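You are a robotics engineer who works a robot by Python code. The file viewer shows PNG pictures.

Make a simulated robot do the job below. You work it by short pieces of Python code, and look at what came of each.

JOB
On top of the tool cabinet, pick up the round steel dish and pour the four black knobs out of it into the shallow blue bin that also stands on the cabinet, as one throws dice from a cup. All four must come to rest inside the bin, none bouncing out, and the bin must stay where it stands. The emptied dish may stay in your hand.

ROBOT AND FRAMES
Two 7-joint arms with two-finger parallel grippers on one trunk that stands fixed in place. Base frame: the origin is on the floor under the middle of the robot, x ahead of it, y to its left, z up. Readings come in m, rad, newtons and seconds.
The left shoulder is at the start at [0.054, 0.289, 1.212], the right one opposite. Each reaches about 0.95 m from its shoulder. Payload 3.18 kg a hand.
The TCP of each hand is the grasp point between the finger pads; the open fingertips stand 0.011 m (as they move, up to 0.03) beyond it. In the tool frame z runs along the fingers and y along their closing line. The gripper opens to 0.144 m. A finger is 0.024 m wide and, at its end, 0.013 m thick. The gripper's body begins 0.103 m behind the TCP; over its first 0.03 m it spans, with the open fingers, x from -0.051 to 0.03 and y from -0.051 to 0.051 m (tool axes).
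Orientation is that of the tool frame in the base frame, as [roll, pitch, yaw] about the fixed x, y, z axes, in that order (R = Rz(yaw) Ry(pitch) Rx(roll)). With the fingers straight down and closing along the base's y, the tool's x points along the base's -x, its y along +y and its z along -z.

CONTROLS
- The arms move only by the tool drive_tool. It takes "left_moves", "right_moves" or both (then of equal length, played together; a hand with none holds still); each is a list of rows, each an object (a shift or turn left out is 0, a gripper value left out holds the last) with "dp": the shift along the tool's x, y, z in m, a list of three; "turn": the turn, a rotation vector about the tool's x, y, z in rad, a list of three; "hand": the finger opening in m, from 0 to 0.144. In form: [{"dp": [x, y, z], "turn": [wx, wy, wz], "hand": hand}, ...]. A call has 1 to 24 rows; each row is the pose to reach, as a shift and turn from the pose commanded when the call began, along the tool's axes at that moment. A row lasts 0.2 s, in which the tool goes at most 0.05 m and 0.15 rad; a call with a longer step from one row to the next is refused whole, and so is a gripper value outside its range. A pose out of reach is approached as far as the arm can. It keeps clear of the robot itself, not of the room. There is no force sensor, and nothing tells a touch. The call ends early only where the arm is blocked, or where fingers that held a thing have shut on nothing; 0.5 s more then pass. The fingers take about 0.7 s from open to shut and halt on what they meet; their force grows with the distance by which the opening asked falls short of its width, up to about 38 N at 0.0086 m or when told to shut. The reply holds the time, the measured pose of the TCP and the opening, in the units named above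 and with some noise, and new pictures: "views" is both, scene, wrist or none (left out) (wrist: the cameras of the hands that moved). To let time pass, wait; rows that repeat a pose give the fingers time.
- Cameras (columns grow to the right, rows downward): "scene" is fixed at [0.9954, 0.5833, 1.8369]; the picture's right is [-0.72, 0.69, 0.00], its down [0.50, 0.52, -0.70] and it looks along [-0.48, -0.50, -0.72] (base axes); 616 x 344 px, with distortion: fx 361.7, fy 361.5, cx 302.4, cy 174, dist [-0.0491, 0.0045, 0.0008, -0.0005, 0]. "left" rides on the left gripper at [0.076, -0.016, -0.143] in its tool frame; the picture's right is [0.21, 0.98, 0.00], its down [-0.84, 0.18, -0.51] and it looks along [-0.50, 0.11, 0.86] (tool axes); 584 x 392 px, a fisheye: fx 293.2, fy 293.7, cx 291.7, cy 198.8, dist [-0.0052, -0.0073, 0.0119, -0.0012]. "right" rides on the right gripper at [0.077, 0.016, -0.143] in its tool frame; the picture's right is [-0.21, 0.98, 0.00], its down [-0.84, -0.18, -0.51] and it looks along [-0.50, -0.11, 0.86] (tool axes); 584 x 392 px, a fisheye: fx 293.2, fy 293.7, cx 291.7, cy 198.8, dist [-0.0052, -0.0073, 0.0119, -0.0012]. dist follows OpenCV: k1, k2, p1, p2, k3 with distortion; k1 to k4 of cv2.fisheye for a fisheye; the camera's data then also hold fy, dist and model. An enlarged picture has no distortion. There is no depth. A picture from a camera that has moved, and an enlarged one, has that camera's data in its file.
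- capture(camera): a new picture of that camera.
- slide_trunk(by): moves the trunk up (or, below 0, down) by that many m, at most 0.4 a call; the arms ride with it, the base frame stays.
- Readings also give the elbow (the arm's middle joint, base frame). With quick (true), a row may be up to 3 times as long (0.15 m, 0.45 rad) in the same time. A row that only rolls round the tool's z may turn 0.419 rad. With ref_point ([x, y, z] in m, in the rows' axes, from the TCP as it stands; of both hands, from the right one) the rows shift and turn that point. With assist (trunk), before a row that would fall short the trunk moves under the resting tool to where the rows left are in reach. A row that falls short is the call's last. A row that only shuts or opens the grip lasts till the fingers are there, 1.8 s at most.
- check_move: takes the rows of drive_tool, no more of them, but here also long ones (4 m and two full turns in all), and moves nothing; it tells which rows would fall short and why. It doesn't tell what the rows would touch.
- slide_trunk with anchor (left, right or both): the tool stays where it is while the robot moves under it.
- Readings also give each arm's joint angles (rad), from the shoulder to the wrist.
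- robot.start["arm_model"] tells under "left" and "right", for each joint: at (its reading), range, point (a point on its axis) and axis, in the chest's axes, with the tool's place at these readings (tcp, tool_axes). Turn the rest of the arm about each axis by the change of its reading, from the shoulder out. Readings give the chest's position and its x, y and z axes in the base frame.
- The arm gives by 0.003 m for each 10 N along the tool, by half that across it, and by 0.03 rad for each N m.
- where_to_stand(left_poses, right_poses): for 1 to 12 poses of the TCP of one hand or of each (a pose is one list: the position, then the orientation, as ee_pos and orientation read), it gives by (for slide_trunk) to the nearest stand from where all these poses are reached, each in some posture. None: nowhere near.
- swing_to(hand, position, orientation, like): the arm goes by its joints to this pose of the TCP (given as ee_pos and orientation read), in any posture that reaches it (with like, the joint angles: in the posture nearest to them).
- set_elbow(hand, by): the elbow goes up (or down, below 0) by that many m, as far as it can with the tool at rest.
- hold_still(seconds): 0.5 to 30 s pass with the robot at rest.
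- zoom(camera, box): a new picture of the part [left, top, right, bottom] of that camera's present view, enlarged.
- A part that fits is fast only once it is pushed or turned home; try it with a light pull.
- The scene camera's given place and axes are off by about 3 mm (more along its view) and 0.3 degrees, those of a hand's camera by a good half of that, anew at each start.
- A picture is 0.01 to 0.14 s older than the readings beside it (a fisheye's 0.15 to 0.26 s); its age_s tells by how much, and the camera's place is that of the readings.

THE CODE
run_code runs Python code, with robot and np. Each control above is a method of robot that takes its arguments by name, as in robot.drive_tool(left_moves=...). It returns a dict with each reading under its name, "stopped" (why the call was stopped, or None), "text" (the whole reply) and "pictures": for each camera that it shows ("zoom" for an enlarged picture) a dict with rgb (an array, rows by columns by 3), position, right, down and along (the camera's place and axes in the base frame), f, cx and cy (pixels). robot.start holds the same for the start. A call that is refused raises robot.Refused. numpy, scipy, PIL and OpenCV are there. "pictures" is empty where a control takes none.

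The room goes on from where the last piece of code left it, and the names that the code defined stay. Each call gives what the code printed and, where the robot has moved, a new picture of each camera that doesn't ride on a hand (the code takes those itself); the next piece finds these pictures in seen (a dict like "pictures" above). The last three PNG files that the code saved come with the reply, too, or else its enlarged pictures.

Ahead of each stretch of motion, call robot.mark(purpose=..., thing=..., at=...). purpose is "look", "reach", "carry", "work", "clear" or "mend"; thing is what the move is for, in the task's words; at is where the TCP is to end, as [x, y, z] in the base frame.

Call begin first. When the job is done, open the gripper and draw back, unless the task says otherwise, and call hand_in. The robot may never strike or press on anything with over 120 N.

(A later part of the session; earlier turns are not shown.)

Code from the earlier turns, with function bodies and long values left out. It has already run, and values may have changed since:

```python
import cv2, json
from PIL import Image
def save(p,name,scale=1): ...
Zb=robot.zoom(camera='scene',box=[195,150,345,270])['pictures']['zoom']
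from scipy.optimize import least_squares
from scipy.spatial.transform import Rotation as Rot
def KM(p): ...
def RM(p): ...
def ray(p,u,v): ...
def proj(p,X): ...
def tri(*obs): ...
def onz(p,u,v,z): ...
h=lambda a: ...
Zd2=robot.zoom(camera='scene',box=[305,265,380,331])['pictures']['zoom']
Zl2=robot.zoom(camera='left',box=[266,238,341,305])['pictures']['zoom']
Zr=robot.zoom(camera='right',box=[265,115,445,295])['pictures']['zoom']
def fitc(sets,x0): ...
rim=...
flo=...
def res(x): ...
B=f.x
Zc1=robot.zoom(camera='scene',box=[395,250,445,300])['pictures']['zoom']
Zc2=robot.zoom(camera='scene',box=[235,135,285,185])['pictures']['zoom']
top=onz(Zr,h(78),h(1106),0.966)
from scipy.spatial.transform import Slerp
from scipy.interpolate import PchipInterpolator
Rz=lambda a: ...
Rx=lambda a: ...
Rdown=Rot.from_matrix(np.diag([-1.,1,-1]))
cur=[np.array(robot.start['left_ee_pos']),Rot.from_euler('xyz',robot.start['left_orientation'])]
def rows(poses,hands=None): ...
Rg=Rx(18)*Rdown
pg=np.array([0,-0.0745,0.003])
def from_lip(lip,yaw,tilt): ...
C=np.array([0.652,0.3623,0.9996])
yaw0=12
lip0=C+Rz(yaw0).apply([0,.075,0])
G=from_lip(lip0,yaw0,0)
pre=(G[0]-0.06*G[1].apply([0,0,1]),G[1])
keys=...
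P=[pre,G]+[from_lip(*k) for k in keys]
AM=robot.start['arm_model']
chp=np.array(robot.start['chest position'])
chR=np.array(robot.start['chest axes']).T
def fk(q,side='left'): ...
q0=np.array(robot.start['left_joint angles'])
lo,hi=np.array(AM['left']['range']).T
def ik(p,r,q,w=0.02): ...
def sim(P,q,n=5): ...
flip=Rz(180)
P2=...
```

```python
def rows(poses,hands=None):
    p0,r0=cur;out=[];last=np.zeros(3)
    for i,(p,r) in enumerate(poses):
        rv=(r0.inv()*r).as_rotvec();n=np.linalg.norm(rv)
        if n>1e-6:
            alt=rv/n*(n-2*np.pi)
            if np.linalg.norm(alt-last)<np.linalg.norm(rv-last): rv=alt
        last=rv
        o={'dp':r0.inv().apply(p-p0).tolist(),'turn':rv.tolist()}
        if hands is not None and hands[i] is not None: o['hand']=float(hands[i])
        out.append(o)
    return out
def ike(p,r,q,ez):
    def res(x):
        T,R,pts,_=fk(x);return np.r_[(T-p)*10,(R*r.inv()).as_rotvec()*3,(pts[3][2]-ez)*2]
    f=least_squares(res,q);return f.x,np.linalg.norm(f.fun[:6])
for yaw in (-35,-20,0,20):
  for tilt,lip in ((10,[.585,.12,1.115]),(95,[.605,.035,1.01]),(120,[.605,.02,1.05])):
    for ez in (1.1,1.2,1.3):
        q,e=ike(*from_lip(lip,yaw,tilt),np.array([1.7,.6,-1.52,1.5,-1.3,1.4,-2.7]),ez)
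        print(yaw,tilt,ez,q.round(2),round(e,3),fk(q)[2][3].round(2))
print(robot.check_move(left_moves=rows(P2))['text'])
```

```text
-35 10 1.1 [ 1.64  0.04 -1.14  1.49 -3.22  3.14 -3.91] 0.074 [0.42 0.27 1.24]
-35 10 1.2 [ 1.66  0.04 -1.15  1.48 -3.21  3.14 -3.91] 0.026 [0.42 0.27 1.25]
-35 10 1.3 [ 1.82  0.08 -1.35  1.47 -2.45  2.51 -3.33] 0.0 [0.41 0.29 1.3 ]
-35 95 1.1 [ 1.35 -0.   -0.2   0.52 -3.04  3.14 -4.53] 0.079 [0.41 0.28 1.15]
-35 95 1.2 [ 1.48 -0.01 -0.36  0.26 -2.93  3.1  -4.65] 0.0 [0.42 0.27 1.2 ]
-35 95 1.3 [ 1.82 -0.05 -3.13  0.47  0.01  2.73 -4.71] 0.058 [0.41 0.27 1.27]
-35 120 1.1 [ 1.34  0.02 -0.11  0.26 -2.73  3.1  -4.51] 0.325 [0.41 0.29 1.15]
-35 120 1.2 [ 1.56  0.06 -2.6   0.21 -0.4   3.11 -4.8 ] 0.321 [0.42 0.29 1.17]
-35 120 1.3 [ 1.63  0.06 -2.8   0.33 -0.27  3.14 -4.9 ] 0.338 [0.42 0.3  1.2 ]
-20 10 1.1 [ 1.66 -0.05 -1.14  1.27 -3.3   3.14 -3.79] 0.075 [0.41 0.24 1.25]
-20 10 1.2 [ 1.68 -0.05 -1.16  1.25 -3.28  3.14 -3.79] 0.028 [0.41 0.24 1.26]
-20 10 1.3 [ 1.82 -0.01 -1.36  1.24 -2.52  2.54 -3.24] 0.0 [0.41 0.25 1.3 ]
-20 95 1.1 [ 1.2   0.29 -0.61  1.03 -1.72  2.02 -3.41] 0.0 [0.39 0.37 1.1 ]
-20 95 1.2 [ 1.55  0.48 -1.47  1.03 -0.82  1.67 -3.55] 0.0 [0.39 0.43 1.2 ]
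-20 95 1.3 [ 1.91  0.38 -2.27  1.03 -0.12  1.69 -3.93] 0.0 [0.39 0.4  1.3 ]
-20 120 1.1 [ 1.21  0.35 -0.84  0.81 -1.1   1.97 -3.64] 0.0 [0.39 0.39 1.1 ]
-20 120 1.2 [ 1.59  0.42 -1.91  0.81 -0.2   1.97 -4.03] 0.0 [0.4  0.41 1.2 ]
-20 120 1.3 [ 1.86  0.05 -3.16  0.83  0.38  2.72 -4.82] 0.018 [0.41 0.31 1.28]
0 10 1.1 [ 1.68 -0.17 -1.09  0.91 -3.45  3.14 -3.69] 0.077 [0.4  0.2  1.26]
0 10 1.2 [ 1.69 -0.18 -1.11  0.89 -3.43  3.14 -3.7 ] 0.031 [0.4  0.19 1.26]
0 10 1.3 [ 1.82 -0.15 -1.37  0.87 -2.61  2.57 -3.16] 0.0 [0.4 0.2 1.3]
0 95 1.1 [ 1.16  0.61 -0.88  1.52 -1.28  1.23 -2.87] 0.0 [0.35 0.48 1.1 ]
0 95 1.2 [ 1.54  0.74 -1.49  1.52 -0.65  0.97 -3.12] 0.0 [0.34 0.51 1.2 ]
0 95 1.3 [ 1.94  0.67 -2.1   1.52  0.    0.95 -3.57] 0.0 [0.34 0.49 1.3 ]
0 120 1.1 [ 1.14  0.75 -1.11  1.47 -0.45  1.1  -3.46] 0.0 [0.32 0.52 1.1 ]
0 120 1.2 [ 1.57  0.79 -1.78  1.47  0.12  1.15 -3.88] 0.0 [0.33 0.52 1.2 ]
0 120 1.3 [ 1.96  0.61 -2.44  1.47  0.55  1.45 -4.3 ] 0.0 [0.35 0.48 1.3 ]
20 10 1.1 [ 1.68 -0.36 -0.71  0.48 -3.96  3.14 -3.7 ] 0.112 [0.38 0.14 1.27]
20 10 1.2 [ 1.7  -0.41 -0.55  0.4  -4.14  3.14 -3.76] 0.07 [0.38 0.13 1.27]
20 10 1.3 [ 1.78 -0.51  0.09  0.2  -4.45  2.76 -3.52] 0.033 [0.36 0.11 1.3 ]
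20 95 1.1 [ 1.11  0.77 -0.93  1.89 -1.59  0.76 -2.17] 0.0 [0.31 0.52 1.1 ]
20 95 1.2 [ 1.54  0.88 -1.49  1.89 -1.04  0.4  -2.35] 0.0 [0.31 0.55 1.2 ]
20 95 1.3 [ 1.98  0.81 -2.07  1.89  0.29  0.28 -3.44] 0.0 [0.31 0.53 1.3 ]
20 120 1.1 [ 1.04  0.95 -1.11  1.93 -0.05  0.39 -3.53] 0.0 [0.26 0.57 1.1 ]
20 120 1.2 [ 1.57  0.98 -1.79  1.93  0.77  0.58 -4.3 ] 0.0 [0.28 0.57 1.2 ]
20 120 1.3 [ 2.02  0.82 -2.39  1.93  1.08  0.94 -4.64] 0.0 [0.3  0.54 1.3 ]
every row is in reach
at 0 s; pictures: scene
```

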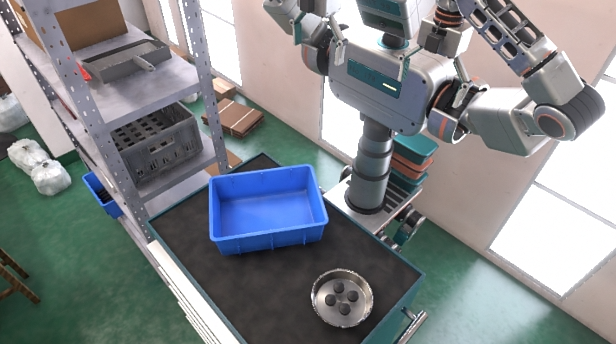

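```python
Rg=Rx(18)*Rdown*flip
G=from_lip(lip0,yaw0,0);ax=G[1].apply([0,0,1])
pre=G[0]-0.055*ax
def prof(n,a=3,b=3):
    v=np.ones(n)
    for i in range(a): v[i]=(i+1)/(a+1)
    for i in range(b): v[-1-i]=min(v[-1-i],(i+1)/(b+1))
    return np.cumsum(v)/v.sum()
def steps(P):
    Q=[tuple(cur)]+list(P)
    return max(np.linalg.norm(a[0]-b[0]) for a,b in zip(Q,Q[1:])),max((a[1].inv()*b[1]).magnitude() for a,b in zip(Q,Q[1:]))
def go(P,hands=None,**k):
    r=robot.drive_tool(left_moves=rows(P,hands),**k);print(r['text'])
    if r['stopped'] is None: cur[0],cur[1]=P[-1]
    else: cur[0],cur[1]=np.array(r['left_ee_pos']),Rot.from_euler('xyz',r['left_orientation'])
    return r
p0=cur[0];c1=pre-0.12*ax
P=[]
for s,t in zip(prof(24,5,5),prof(24,1,1)):
    P.append(((1-s)**2*p0+2*s*(1-s)*c1+s*s*pre, Rz(yaw0*t)*Rx(18*t)*Rz(180*t)*Rdown))
print(steps(P))
H=list(0.144+(0.026-0.144)*np.minimum(1,np.arange(1,25)/16))
ck=robot.check_move(left_moves=rows(P))['text'];print(ck)
if ck.startswith('every') and steps(P)[0]<.05 and steps(P)[1]<.15:
    robot.mark(purpose='reach',thing='round steel dish',at=G[0].tolist())
    r=go(P,H)
    L1=robot.capture(camera='left')['pictures']['left'];save(L1,'a.png',2)
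    Z1=robot.zoom(camera='scene',box=[270,215,390,335])['pictures']['zoom'];save(Z1,'b.png',2)
```

```text
(np.float64(0.04274056885017559), 0.14633419733529943)
every row is in reach
clock: 5.4
left_ee_pos: [0.6705, 0.2738, 1.0537]
left_orientation: [-2.829, -0.002, 0.207]
left_gripper_width: 0.0263
left_joint angles: [1.792, 0.335, -1.731, 1.004, -2.419, 2.311, -0.014]
left_elbow: [0.4021, 0.3779, 1.2787]
right_ee_pos: [0.3399, -0.0457, 1.3799]
right_orientation: [3.141, 0.0, 3.139]
right_gripper_width: 0.1436
right_joint angles: [2.534, 0.251, -1.531, 1.461, -1.569, 2.41, -2.67]
right_elbow: [0.262, -0.349, 1.5022]
left joints allow a turn about the tool's z of: [3.142, -3.142]
trunk travel left (down, up): [-0.292, 0.078]
chest position: [0.0338, -0.0005, 1.2118]
chest axes: [[0.9998, 0.0, -0.0186], [0.0, 1.0, 0.0002], [0.0186, -0.0002, 0.9998]]
at 5 s; pictures: scene, a.png, b.png
```

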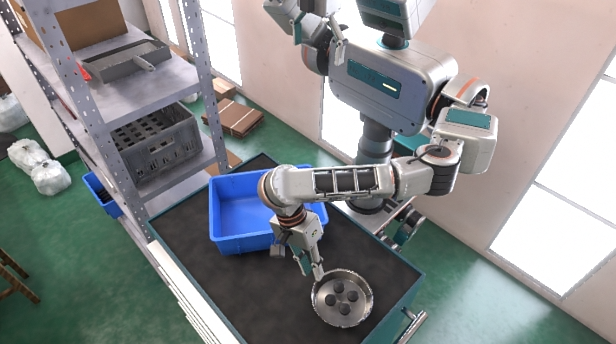

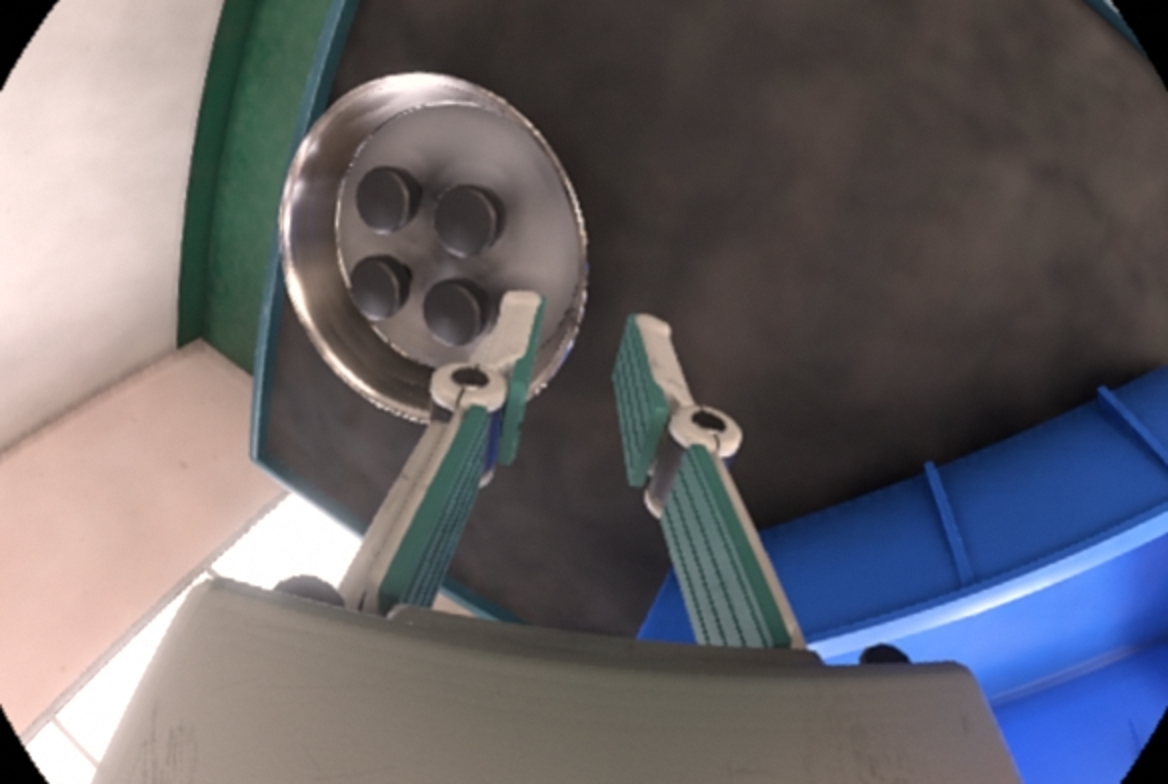

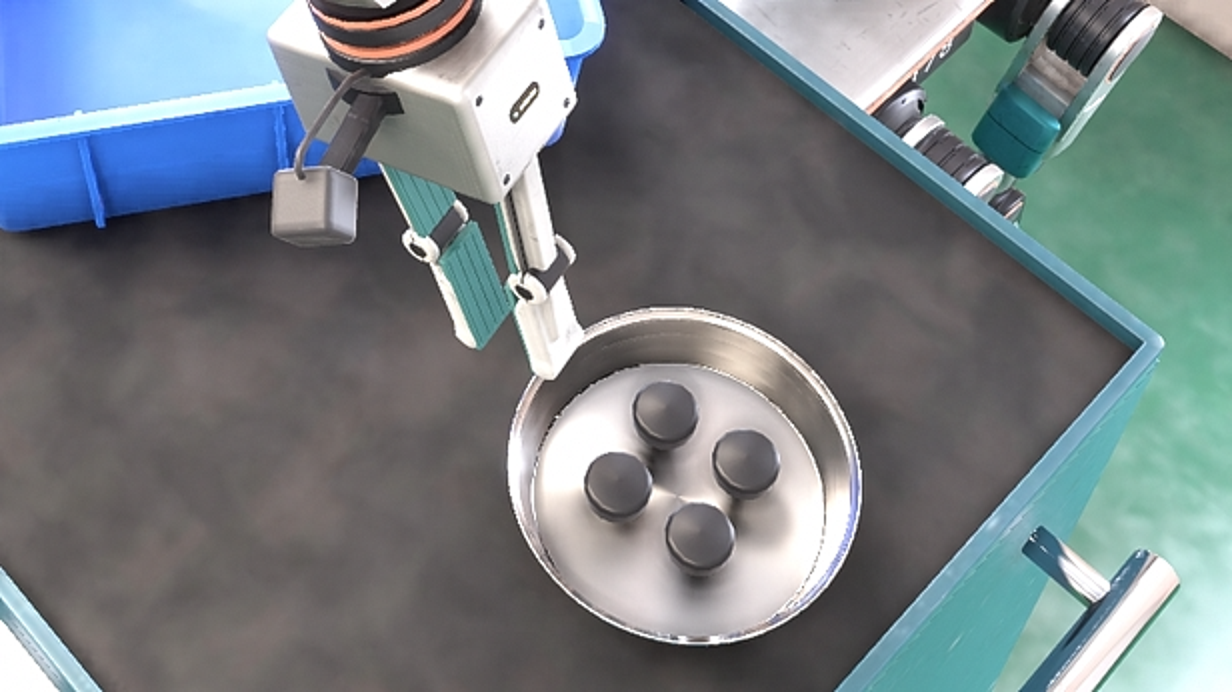

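```python
Z2=robot.zoom(camera='left',box=[130,25,350,245])['pictures']['zoom']
def circ(c,r,n=36): a=np.linspace(0,2*np.pi,n,endpoint=False);return np.c_[c[0]+r*np.cos(a),c[1]+r*np.sin(a),np.full(n,c[2])]
def overlay(p,sets,name,s=2):
    im=cv2.resize(np.ascontiguousarray(p['rgb']),None,fx=s,fy=s,interpolation=cv2.INTER_CUBIC)
    for X,col in sets:
        for u,v in proj(p,X): cv2.circle(im,(int(round((u+.5)*s-.5)),int(round((v+.5)*s-.5))),2,col,-1)
    Image.fromarray(im).save(name)
Tp=np.array(r['left_ee_pos']);Tr=Rot.from_euler('xyz',r['left_orientation'])
tips=Tp+Tr.apply([[x,y,z] for x in(-.012,.012) for y in (-.013,.013) for z in (0,.03)])
overlay(Z2,[(circ(rim,rim[3]),(255,0,0)),(circ(flo,flo[3]),(0,255,0)),(tips,(255,255,0))],'a.png')
overlay(Z1,[(circ(rim,rim[3]),(255,0,0)),(circ(flo,flo[3]),(0,255,0)),(tips,(255,0,255))],'b.png')
X,e=tri((L1,h(630),h(315)),(Z1,h(482),h(349)));print(Tr.inv().apply(X-Tp),e)
```

```text
[0.0114 0.0144 0.0309] [0.0006094812217642262, 0.0006094812217641919]
at 5 s; pictures: a.png, b.png
```

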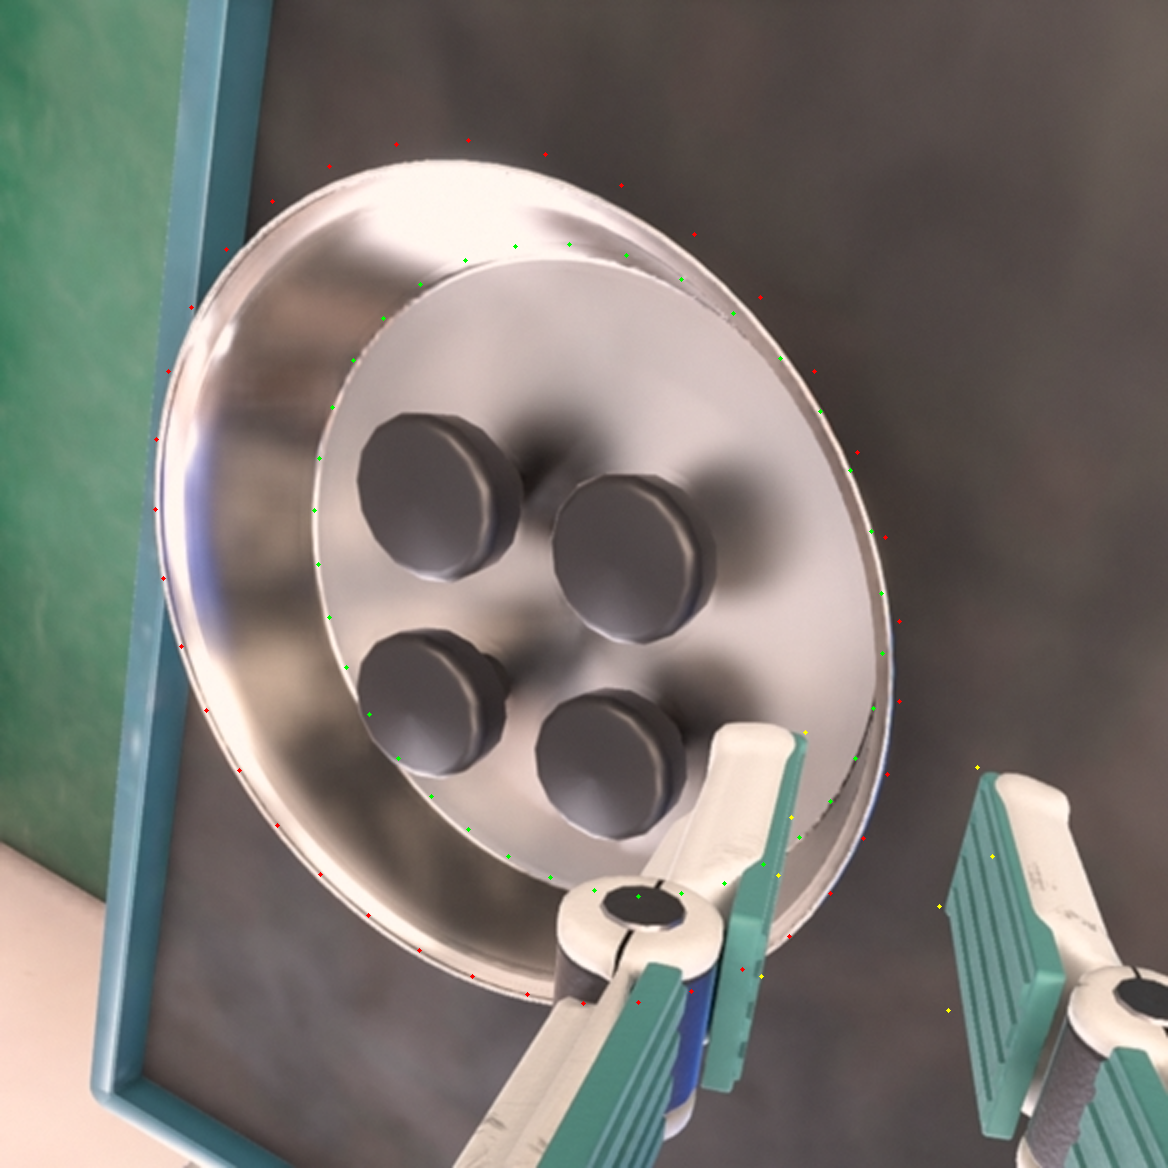

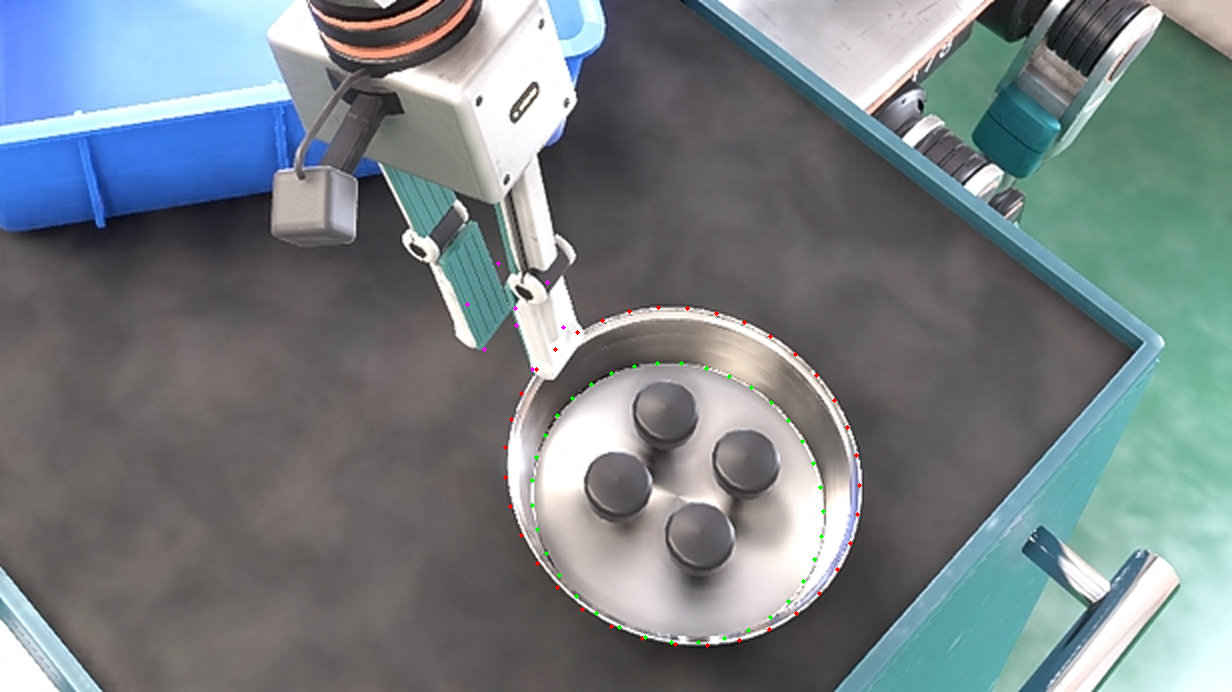

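```python
rim=fitc([(Zd2,[(585,40),(292,325),(931,370),(645,651),(370,124),(800,116),(383,545),(850,570)]),(Zl2,[(590,275),(101,635),(1054,620),(575,970)]),
 (Z2,[(445,159),(156,500),(894,660),(520,1000),(250,232),(700,265),(235,770),(850,858),(830,440),(370,922)]*2)],[.65,.36,1,.075])
flo=fitc([(Zd2,[(580,141),(339,370),(864,420),(420,197),(760,207),(372,500),(820,555)]),(Zl2,[(183,490),(959,490),(570,785),(270,685),(860,685)]),
 (Z2,[(545,257),(314,530),(876,660),(400,308),(740,325),(480,843),(835,795),(340,660)]*2)],[.65,.36,.96,.065])
print(cur[0],Tp)
```

```text
[0.6507 0.3624 0.9999 0.0749] 0.00204441341178678
[0.6511 0.3622 0.9712 0.063 ] 0.0022116783179940702
[0.671  0.2728 1.0549] [0.6705 0.2738 1.0537]
at 5 s; pictures: none, as the robot has not moved
```

```python
C=np.array([0.6508,0.3623,1.0]);pg=np.array([0,-0.0752,0.005])
lip0=C+Rz(yaw0).apply([0,.075,0]);G=from_lip(lip0,yaw0,0);print(G[0])
p0=cur[0]
P=[(p0+(G[0]-p0)*s,G[1]) for s in prof(5,1,2)]+[G,G]
robot.mark(purpose='reach',thing='round steel dish',at=G[0].tolist())
r=go(P,[None]*5+[0.016,0.0])
L2=robot.capture(camera='left')['pictures']['left'];save(L2,'a.png',2)
Z1=robot.zoom(camera='scene',box=[270,215,390,335])['pictures']['zoom']
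overlay(Z1,[(circ(rim,rim[3]),(255,0,0))],'b.png')
```

```text
[0.6664 0.2887 1.005 ]
clock: 7.8
left_ee_pos: [0.6659, 0.2907, 1.0045]
left_orientation: [-2.825, -0.003, 0.204]
left_gripper_width: 0.0056
left_joint angles: [1.71, 0.396, -1.71, 1.086, -2.431, 2.231, 0.07]
left_elbow: [0.4011, 0.4003, 1.2488]
right_ee_pos: [0.3399, -0.0454, 1.3799]
right_orientation: [3.141, 0.0, 3.139]
right_gripper_width: 0.1436
right_joint angles: [2.534, 0.251, -1.531, 1.461, -1.569, 2.41, -2.67]
right_elbow: [0.262, -0.349, 1.5022]
left joints allow a turn about the tool's z of: [3.142, -3.142]
trunk travel left (down, up): [-0.292, 0.078]
chest position: [0.0338, -0.0003, 1.2118]
chest axes: [[0.9998, 0.0, -0.0185], [0.0, 1.0, 0.0], [0.0185, 0.0, 0.9998]]
at 8 s; pictures: scene, a.png, b.png
```

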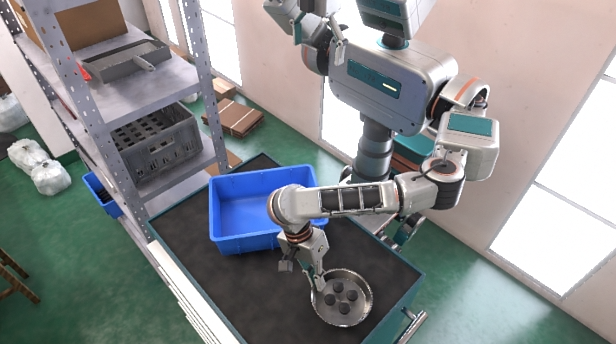

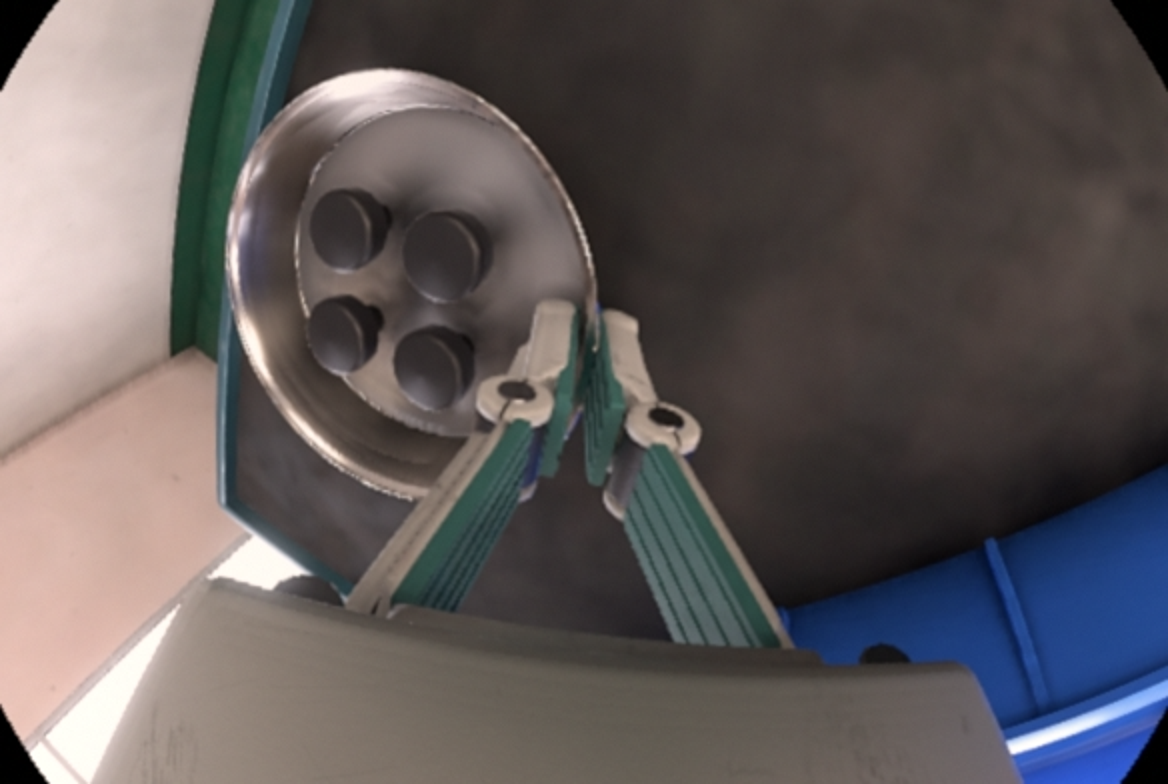

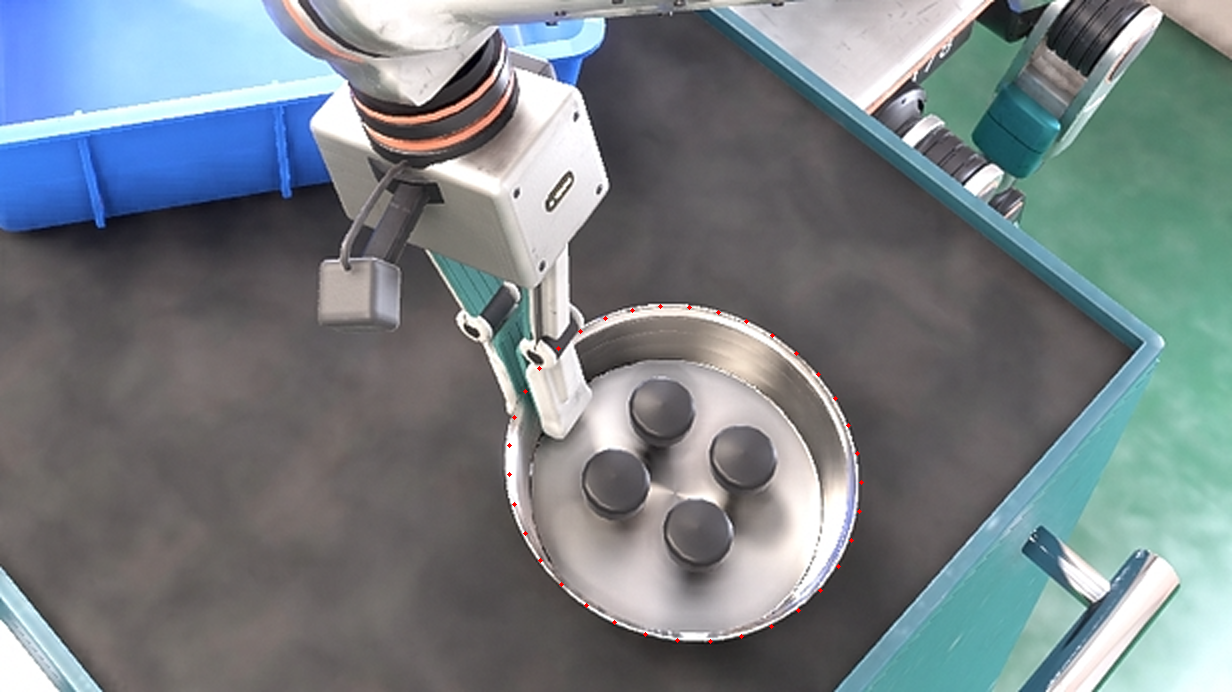

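```python
lipA=np.array([0.625,0.385,1.135]);c1=lip0+[0,0,.11]
P=[from_lip((1-s)**2*lip0+2*s*(1-s)*c1+s*s*lipA,12-3*s*s,0) for s in [0.015,0.06,0.15,0.28,0.45,0.64,0.81,0.94,1]]
print(steps(P),robot.check_move(left_moves=rows(P))['text'])
robot.mark(purpose='carry',thing='round steel dish with the four black knobs',at=from_lip([.585,.115,1.125],0,5)[0].tolist())
r=go(P)
L3=robot.capture(camera='left')['pictures']['left']
Image.fromarray(np.hstack([L2['rgb'][:280,80:380],L3['rgb'][:280,80:380]])).resize((1500,700),Image.BICUBIC).save('a.png')
```

```text
(np.float64(0.027712309280570373), 0.012906709818498062) every row is in reach
clock: 10.1
left_ee_pos: [0.6479, 0.2371, 1.1392]
left_orientation: [-2.828, 0.004, 0.158]
left_gripper_width: 0.0056
left_joint angles: [1.97, 0.271, -1.81, 1.011, -2.334, 2.435, -0.106]
left_elbow: [0.3876, 0.3557, 1.3382]
right_ee_pos: [0.3403, -0.0456, 1.3797]
right_orientation: [3.141, 0.0, 3.139]
right_gripper_width: 0.1436
right_joint angles: [2.534, 0.251, -1.531, 1.461, -1.569, 2.41, -2.672]
right_elbow: [0.262, -0.349, 1.5022]
left joints allow a turn about the tool's z of: [2.967, -3.316]
trunk travel left (down, up): [-0.292, 0.078]
chest position: [0.0342, -0.0004, 1.2117]
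chest axes: [[0.9998, 0.0, -0.019], [0.0, 1.0, 0.0001], [0.019, -0.0001, 0.9998]]
at 10 s; pictures: scene, a.png
```

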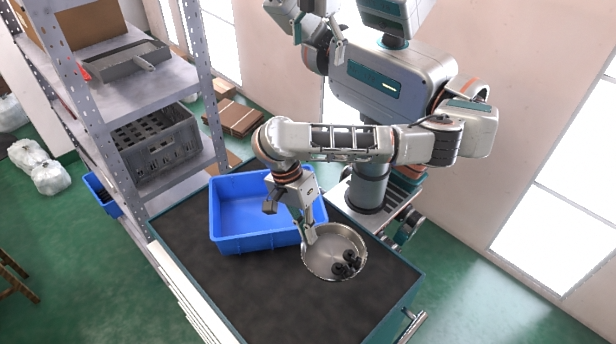

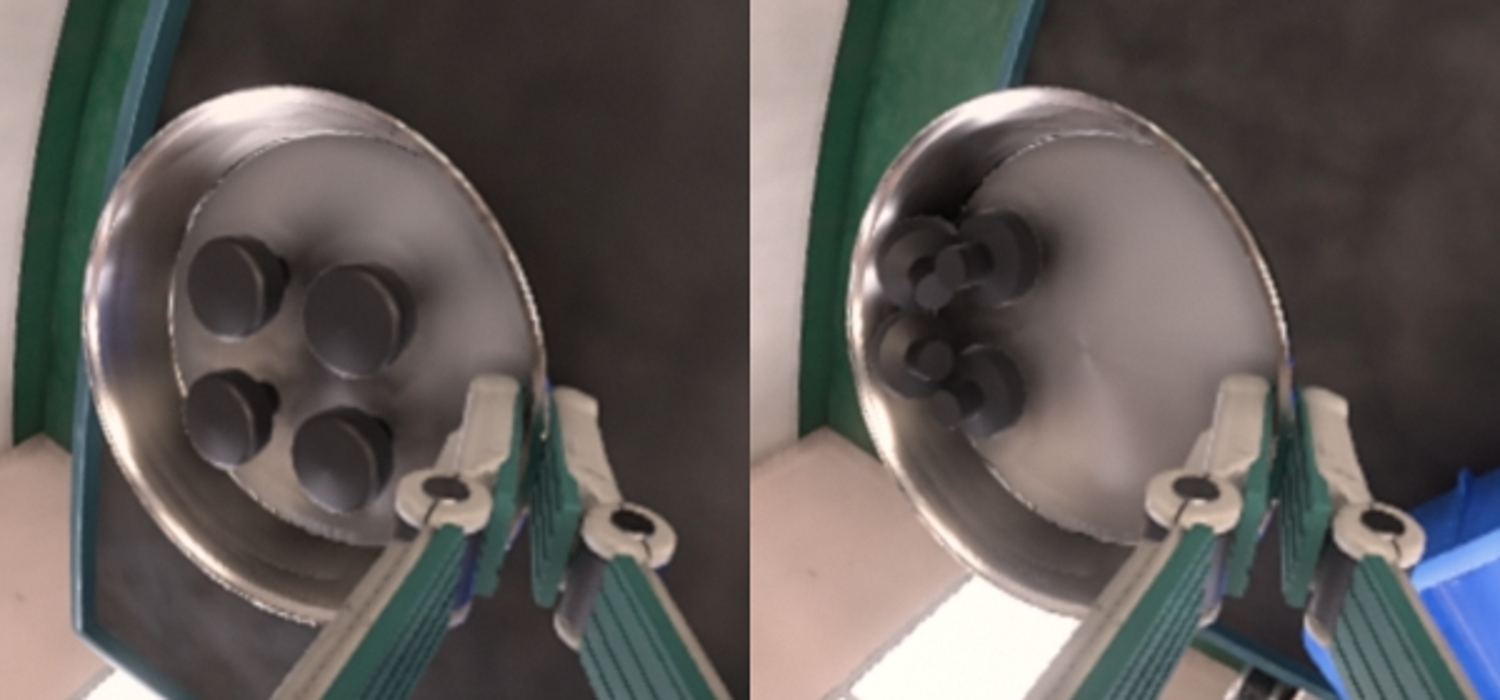

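```python
Z3=robot.zoom(camera='scene',box=[285,205,385,295])['pictures']['zoom']
def dishpts(p,r):
    Rd=r*Rg.inv();c=p-Rd.apply(pg)
    return [c+Rd.apply(circ([0,0,z],rr)) for z,rr in((0,.075),(-.03,.064),(-.044,.05))]
D=dishpts(*cur)
overlay(Z3,[(D[0],(255,0,0))],'a.png')
bu=np.array([np.cos(B[3]),np.sin(B[3]),0]);bv=np.array([-bu[1],bu[0],0]);bc=np.array([B[0],B[1],0])
W=[]
for z,l,w in [(z,.147-(1.06-z)*.1,.107-(1.06-z)*.1) for z in np.arange(.96,1.0601,.005)]+[(1.06,.157,.117),(1.06,.152,.112)]:
    for t in np.linspace(-1,1,70):
        for a,b in((t*l,w),(t*l,-w),(l,t*w),(-l,t*w)): W.append(bc+a*bu+b*bv+[0,0,z])
from scipy.spatial import cKDTree
WT=cKDTree(W)
HB=np.array([[x,y,z] for x in np.linspace(-.055,.04,8) for y in(-.055,.055) for z in np.linspace(-.103,-.31,16)]+[[x,y,z] for x in(.06,.1) for y in(-.04,.01) for z in(-.13,-.18)]+[[x,y,z] for x in(-.015,.015) for y,z in((-.016,.03),(.016,.03),(-.03,-.03),(.03,-.03),(-.045,-.09),(.045,-.09))])
def report(P):
    for p,r in P:
        D=np.vstack(dishpts(p,r));Hh=p+r.apply(HB);Rd=r*Rg.inv();lip=p+Rd.apply(np.array([0,.075,0])-pg)
        print('lip',lip.round(3),'uv',round((lip-bc)@bu,3),round((lip-bc)@bv,3),'tilt',round(np.degrees(np.arccos(np.clip(Rd.apply([0,0,1])[2],-1,1)))),'dish-bin',WT.query(D)[0].min().round(3),'low',D[:,2].min().round(3),'hand-bin',WT.query(Hh)[0].min().round(3))
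K=np.array([[0,*lipA,9,0],[1,.6245,.381,1.135,9,0],[2,.623,.370,1.135,8.6,0],[4,.618,.325,1.135,7,0],[7,.607,.225,1.133,3.5,0],[10,.597,.135,1.125,0,4],[13,.594,.10,1.092,0,19],[16,.597,.083,1.05,0,38],[18,.60,.074,1.03,0,48],[19,.60,.072,1.026,0,50]])
f=PchipInterpolator(K[:,0],K[:,1:])
PA=[from_lip(k[:3],k[3],k[4]) for k in f(np.arange(1,20))]
report(PA);print(steps(PA),robot.check_move(left_moves=rows(PA))['text'])
K2=np.array([[0,*K[-1,1:]],[1,.60,.070,1.022,0,53],[4,.603,.055,1.008,0,72],[8,.607,.035,1.008,0,95],[11,.61,.02,1.018,0,110],[13,.61,.013,1.032,0,118],[14,.61,.011,1.036,0,120]])
f2=PchipInterpolator(K2[:,0],K2[:,1:])
PB=[from_lip(k[:3],k[3],k[4]) for k in f2(np.arange(1,15))]
print();report(PB);print(robot.check_move(left_moves=rows(PA[::2]+PB))['text'])
```

```text
lip [0.624 0.381 1.135] uv -0.18 0.295 tilt 0 dish-bin 0.074 low 1.091 hand-bin 0.07
lip [0.623 0.37  1.135] uv -0.175 0.285 tilt 0 dish-bin 0.066 low 1.091 hand-bin 0.062
lip [0.621 0.351 1.135] uv -0.167 0.268 tilt 0 dish-bin 0.054 low 1.091 hand-bin 0.052
lip [0.618 0.325 1.135] uv -0.155 0.245 tilt 0 dish-bin 0.037 low 1.091 hand-bin 0.047
lip [0.615 0.294 1.135] uv -0.141 0.217 tilt 0 dish-bin 0.031 low 1.091 hand-bin 0.046
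lip [0.611 0.259 1.134] uv -0.125 0.185 tilt 0 dish-bin 0.03 low 1.09 hand-bin 0.057
lip [0.607 0.225 1.133] uv -0.11 0.155 tilt 0 dish-bin 0.029 low 1.089 hand-bin 0.071
lip [0.603 0.191 1.131] uv -0.095 0.124 tilt 1 dish-bin 0.028 low 1.088 hand-bin 0.094
lip [0.6   0.159 1.129] uv -0.081 0.095 tilt 2 dish-bin 0.037 low 1.086 hand-bin 0.078
lip [0.597 0.135 1.125] uv -0.07 0.074 tilt 4 dish-bin 0.05 low 1.083 hand-bin 0.062
lip [0.596 0.12  1.117] uv -0.063 0.06 tilt 8 dish-bin 0.058 low 1.077 hand-bin 0.056
lip [0.594 0.109 1.105] uv -0.058 0.05 tilt 13 dish-bin 0.048 low 1.068 hand-bin 0.055
lip [0.594 0.1   1.092] uv -0.053 0.042 tilt 19 dish-bin 0.04 low 1.059 hand-bin 0.057
lip [0.595 0.093 1.078] uv -0.049 0.037 tilt 25 dish-bin 0.035 low 1.049 hand-bin 0.059
lip [0.596 0.088 1.063] uv -0.045 0.033 tilt 32 dish-bin 0.032 low 1.039 hand-bin 0.062
lip [0.597 0.083 1.05 ] uv -0.042 0.03 tilt 38 dish-bin 0.03 low 1.031 hand-bin 0.064
lip [0.599 0.078 1.038] uv -0.037 0.027 tilt 44 dish-bin 0.028 low 1.024 hand-bin 0.064
lip [0.6   0.074 1.03 ] uv -0.034 0.024 tilt 48 dish-bin 0.028 low 1.018 hand-bin 0.065
lip [0.6   0.072 1.026] uv -0.033 0.022 tilt 50 dish-bin 0.027 low 1.015 hand-bin 0.065
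(np.float64(0.03623210193226456), 0.1164859283065785) every row is in reach

lip [0.6   0.07  1.022] uv -0.032 0.021 tilt 53 dish-bin 0.027 low 1.013 hand-bin 0.067
lip [0.601 0.066 1.016] uv -0.029 0.017 tilt 58 dish-bin 0.029 low 1.01 hand-bin 0.072
lip [0.602 0.061 1.011] uv -0.025 0.013 tilt 65 dish-bin 0.032 low 1.008 hand-bin 0.079
lip [0.603 0.055 1.008] uv -0.021 0.01 tilt 72 dish-bin 0.035 low 1.008 hand-bin 0.087
lip [0.604 0.05  1.008] uv -0.018 0.006 tilt 78 dish-bin 0.038 low 1.008 hand-bin 0.095
lip [0.605 0.045 1.008] uv -0.014 0.002 tilt 84 dish-bin 0.041 low 1.008 hand-bin 0.09
lip [0.606 0.04  1.008] uv -0.011 -0.001 tilt 90 dish-bin 0.043 low 1.008 hand-bin 0.079
lip [0.607 0.035 1.008] uv -0.007 -0.005 tilt 95 dish-bin 0.045 low 1.008 hand-bin 0.067
lip [0.608 0.03  1.01 ] uv -0.003 -0.009 tilt 100 dish-bin 0.046 low 1.01 hand-bin 0.056
lip [0.609 0.025 1.013] uv 0.0 -0.013 tilt 105 dish-bin 0.048 low 1.013 hand-bin 0.047
lip [0.61  0.02  1.018] uv 0.003 -0.016 tilt 110 dish-bin 0.05 low 1.018 hand-bin 0.038
lip [0.61  0.016 1.025] uv 0.006 -0.019 tilt 114 dish-bin 0.051 low 1.025 hand-bin 0.029
lip [0.61  0.013 1.032] uv 0.007 -0.022 tilt 118 dish-bin 0.052 low 1.032 hand-bin 0.024
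lip [0.61  0.011 1.036] uv 0.008 -0.024 tilt 120 dish-bin 0.052 low 1.036 hand-bin 0.021
every row is in reach
at 10 s; pictures: scene, a.png
```

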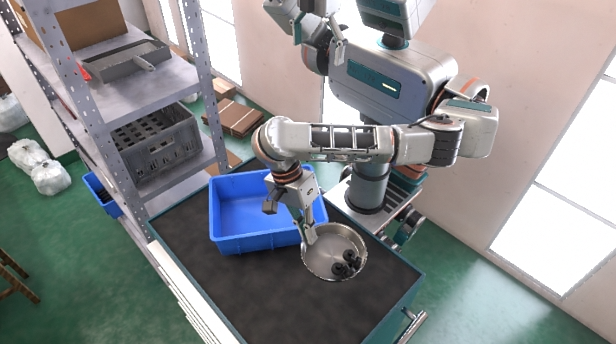

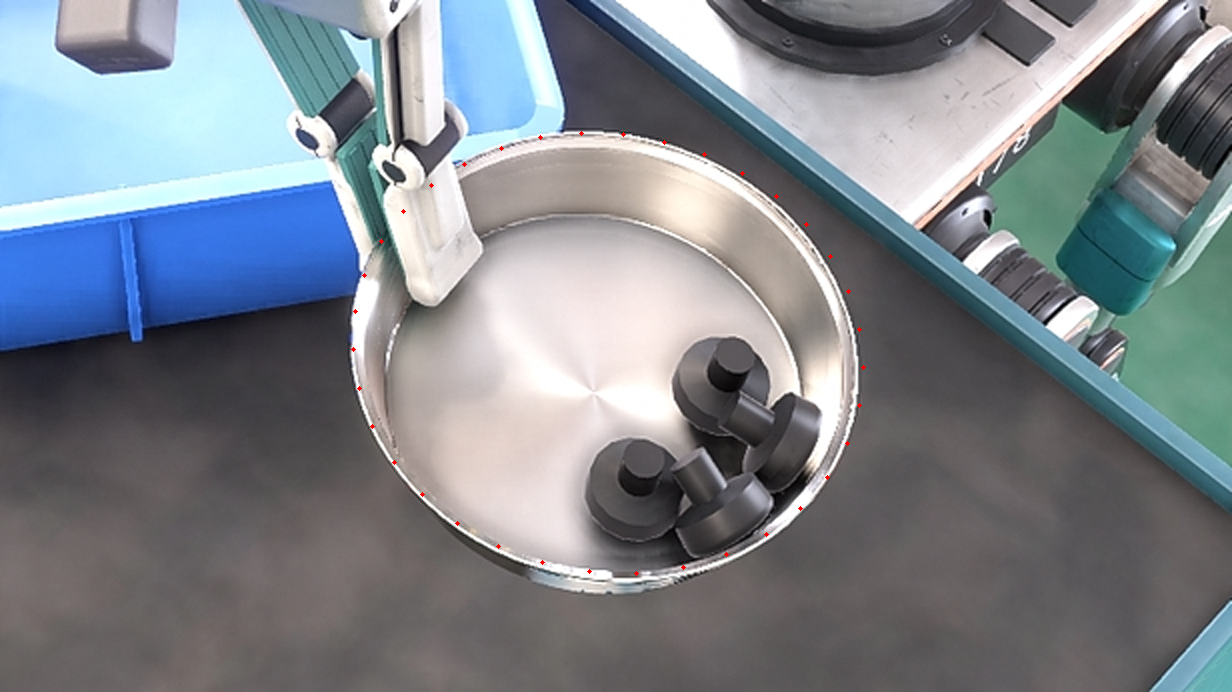

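```python
robot.mark(purpose='carry',thing='round steel dish to the shallow blue bin',at=PA[-1][0].tolist())
r=go(PA)
L4=robot.capture(camera='left')['pictures']['left'];save(L4,'a.png',2)
Z4=robot.zoom(camera='scene',box=[190,130,350,270])['pictures']['zoom'];save(Z4,'b.png',2)
```

```text
clock: 14.8
left_ee_pos: [0.6002, -0.0189, 1.1447]
left_orientation: [2.585, -0.003, 0.001]
left_gripper_width: 0.0056
left_joint angles: [1.471, 0.208, -0.93, 1.321, -2.25, 2.018, 0.412]
left_elbow: [0.4146, 0.3405, 1.1882]
right_ee_pos: [0.3402, -0.0453, 1.3799]
right_orientation: [3.141, 0.0, 3.139]
right_gripper_width: 0.1438
right_joint angles: [2.531, 0.253, -1.527, 1.464, -1.571, 2.409, -2.667]
right_elbow: [0.2656, -0.3475, 1.503]
left joints allow a turn about the tool's z of: [3.491, -2.793]
trunk travel left (down, up): [-0.292, 0.078]
chest position: [0.0337, 0.0009, 1.2118]
chest axes: [[0.9998, 0.0, -0.018], [-0.0001, 1.0, -0.0001], [0.018, 0.0001, 0.9998]]
at 15 s; pictures: scene, a.png, b.png
```

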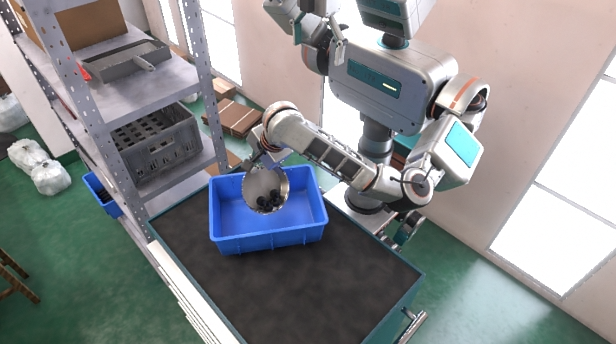

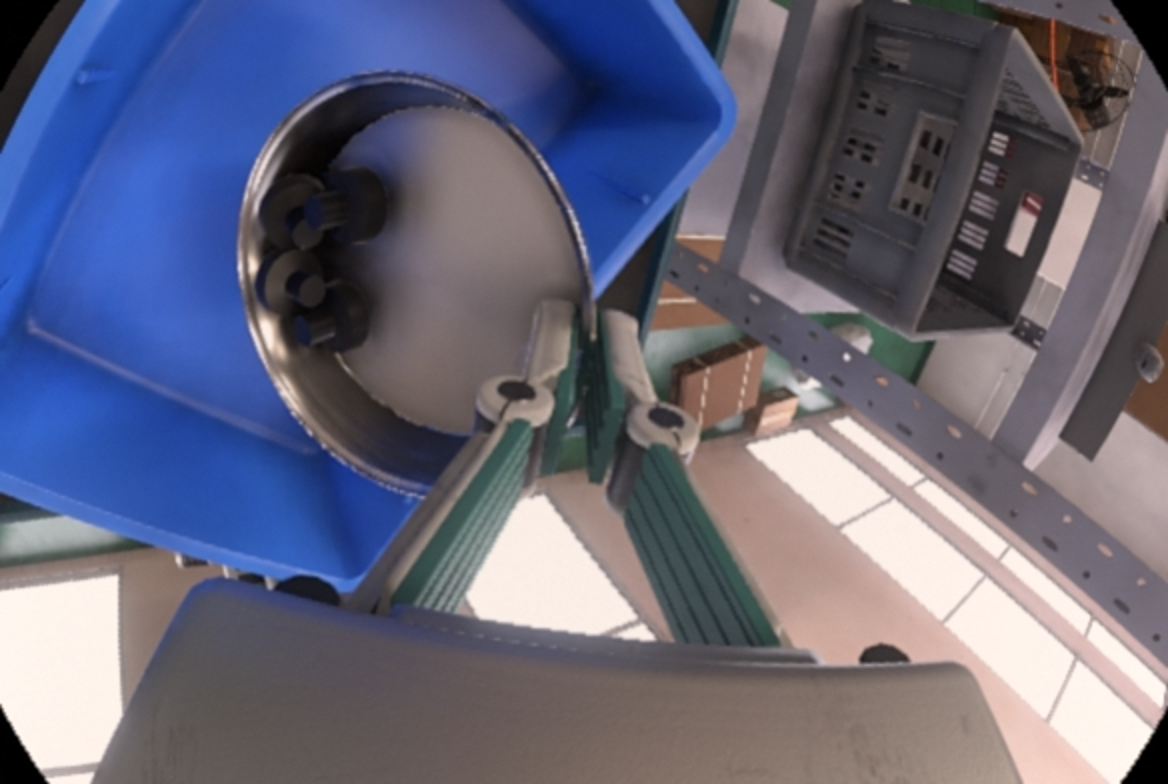

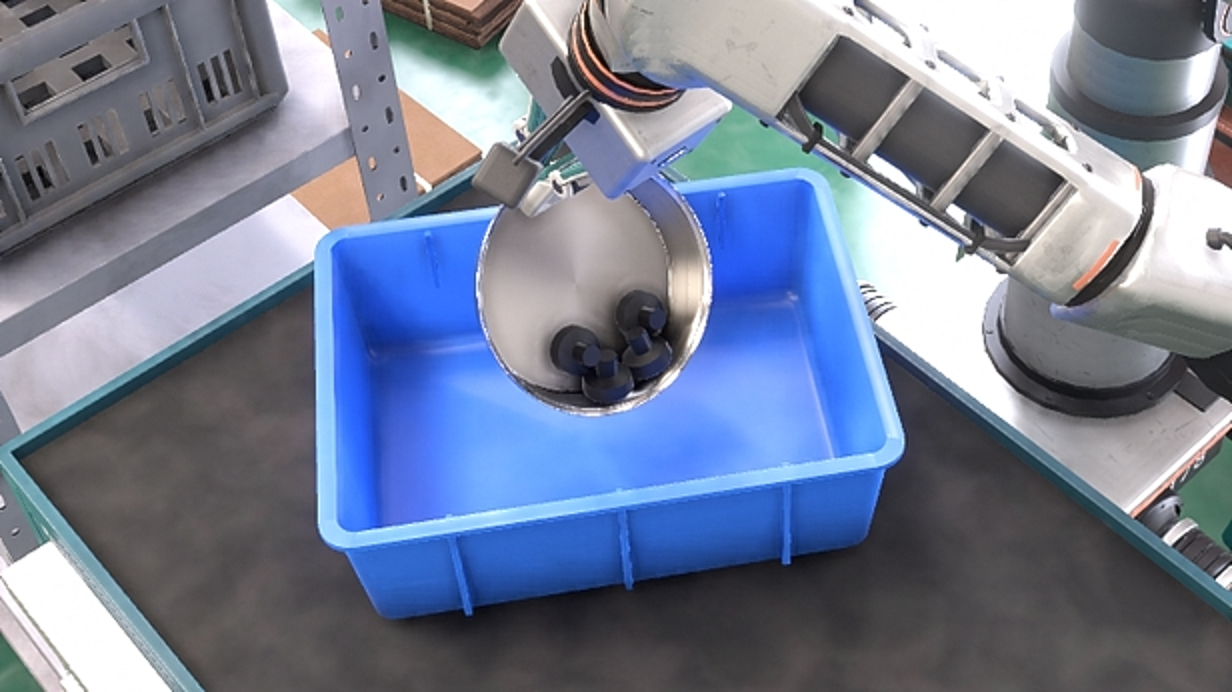

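```python
qA=np.array([1.97,0.271,-1.81,1.011,-2.334,2.435,-0.106]);qB=np.array(r['left_joint angles'])
def simq(P,q):
    for p,rr in P: q,_,_=ik(p,rr,q)
    return q
print(simq(PA,qA),qB)
def clear(q):
    pts=fk(q)[2];out=[]
    for a,b in((2,3),(3,4),(4,5)):
        X=pts[a]+np.linspace(0,1,20)[:,None]*(pts[b]-pts[a])
        out.append(np.linalg.norm(X-np.clip(X,[.432,-.21,0],[.89,.466,.968]),axis=1).min())
    return np.round(out,3),pts[3].round(3),pts[5].round(3)
for yw in(0,10,20,28):
    K3=K2.copy();K3[:,4]=yw*(K3[:,5]-50)/70;K3[:,1]+=0.0004*K3[:,4]
    Pq=[from_lip(k[:3],k[3],k[4]) for k in PchipInterpolator(K3[:,0],K3[:,1:])(np.arange(1,15))]
    for n in(8,11,14):
        q=simq(Pq[:n],qB);print(yw,n,q.round(2),*clear(q))
    print(steps(Pq))
```

```text
[ 1.4992  0.2259 -0.98    1.3167 -2.1778  1.9652  0.4362] [ 1.471  0.208 -0.93   1.321 -2.25   2.018  0.412]
0 8 [ 0.93  0.32 -0.35  1.51 -1.9   1.7   0.26] [0.099 0.084 0.1  ] [0.347 0.39  1.02 ] [0.607 0.298 1.214]
0 11 [ 0.79  0.26 -0.2   1.47 -1.76  1.65  0.12] [0.111 0.048 0.05 ] [0.322 0.375 0.98 ] [0.61  0.327 1.149]
0 14 [ 0.73  0.21 -0.12  1.44 -1.66  1.64  0.04] [0.123 0.028 0.028] [0.309 0.359 0.96 ] [0.61  0.336 1.111]
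(np.float64(0.011699984699257824), 0.1213294539276864)
10 8 [ 0.87  0.32 -0.31  1.63 -1.98  1.61  0.4 ] [0.103 0.079 0.09 ] [0.335 0.391 1.003] [0.58  0.296 1.214]
10 11 [ 0.69  0.24 -0.15  1.66 -1.85  1.51  0.29] [0.135 0.047 0.047] [0.297 0.371 0.952] [0.568 0.324 1.149]
10 14 [ 0.59  0.18 -0.05  1.67 -1.76  1.47  0.22] [0.157 0.053 0.035] [0.275 0.349 0.927] [0.558 0.331 1.111]
(np.float64(0.011773870787849127), 0.122559752724918)
20 8 [ 0.81  0.31 -0.29  1.74 -2.07  1.54  0.54] [0.11  0.077 0.082] [0.324 0.391 0.988] [0.554 0.291 1.214]
20 11 [ 0.6   0.22 -0.12  1.83 -1.98  1.39  0.47] [0.158 0.064 0.057] [0.274 0.365 0.93 ] [0.526 0.313 1.149]
20 14 [ 0.48  0.14 -0.03  1.88 -1.9   1.3   0.38] [0.189 0.09  0.052] [0.243 0.336 0.902] [0.507 0.316 1.111]
(np.float64(0.011902796043315953), 0.1261786937587765)
28 8 [ 0.78  0.31 -0.28  1.82 -2.16  1.49  0.66] [0.117 0.077 0.08 ] [0.315 0.39  0.978] [0.533 0.285 1.214]
28 11 [ 0.54  0.21 -0.12  1.95 -2.11  1.29  0.61] [0.175 0.083 0.069] [0.257 0.359 0.916] [0.495 0.3   1.149]
28 14 [ 0.4   0.11 -0.05  2.02 -2.05  1.17  0.53] [0.214 0.118 0.071] [0.218 0.325 0.887] [0.469 0.298 1.111]
(np.float64(0.012043743252785327), 0.13066476195478294)
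at 15 s; pictures: none, as the robot has not moved
```

```python
for ez in (1.28,1.32,1.36):
    qs,e=ike(*fk(qB)[:2],qB,ez);print('start',ez,qs.round(2),e)
    for n in(8,11,14):
        q=simq(PB[:n],qs);print(n,q.round(2),*clear(q))
```

```text
start 1.28 [ 1.77  0.33 -1.45  1.32 -1.62  1.56  0.55] 2.725385611761818e-09
8 [ 1.21  0.65 -0.97  1.51 -1.18  1.19  0.24] [0.172 0.164 0.172] [0.345 0.486 1.115] [0.607 0.298 1.214]
11 [ 1.01  0.63 -0.81  1.47 -1.    1.18  0.02] [0.144 0.111 0.112] [0.324 0.483 1.062] [0.61  0.327 1.149]
14 [ 0.91  0.59 -0.71  1.44 -0.9   1.21 -0.11] [0.136 0.078 0.078] [0.312 0.473 1.031] [0.61  0.336 1.111]
start 1.32 [ 1.91  0.33 -1.67  1.32 -1.37  1.41  0.54] 3.9538665383852314e-10
8 [ 1.36  0.71 -1.22  1.51 -0.93  1.07  0.15] [0.21  0.199 0.203] [0.344 0.501 1.156] [0.607 0.298 1.214]
11 [ 1.15  0.71 -1.05  1.47 -0.74  1.09 -0.1 ] [0.173 0.14  0.14 ] [0.326 0.503 1.099] [0.61  0.327 1.149]
14 [ 1.03  0.68 -0.94  1.44 -0.64  1.14 -0.24] [0.155 0.104 0.104] [0.316 0.496 1.067] [0.61  0.336 1.111]
start 1.36 [ 2.05  0.3  -1.89  1.32 -1.1   1.28  0.48] 3.771351598434841e-15
8 [ 1.52  0.73 -1.46  1.51 -0.68  0.99  0.03] [0.247 0.231 0.231] [0.344 0.508 1.194] [0.607 0.298 1.214]
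11 [ 1.29  0.75 -1.28  1.47 -0.51  1.04 -0.23] [0.202 0.167 0.167] [0.33  0.514 1.136] [0.61  0.327 1.149]
14 [ 1.16  0.74 -1.17  1.44 -0.4   1.1  -0.38] [0.18  0.131 0.131] [0.321 0.511 1.103] [0.61  0.336 1.111]
at 15 s; pictures: none, as the robot has not moved
```

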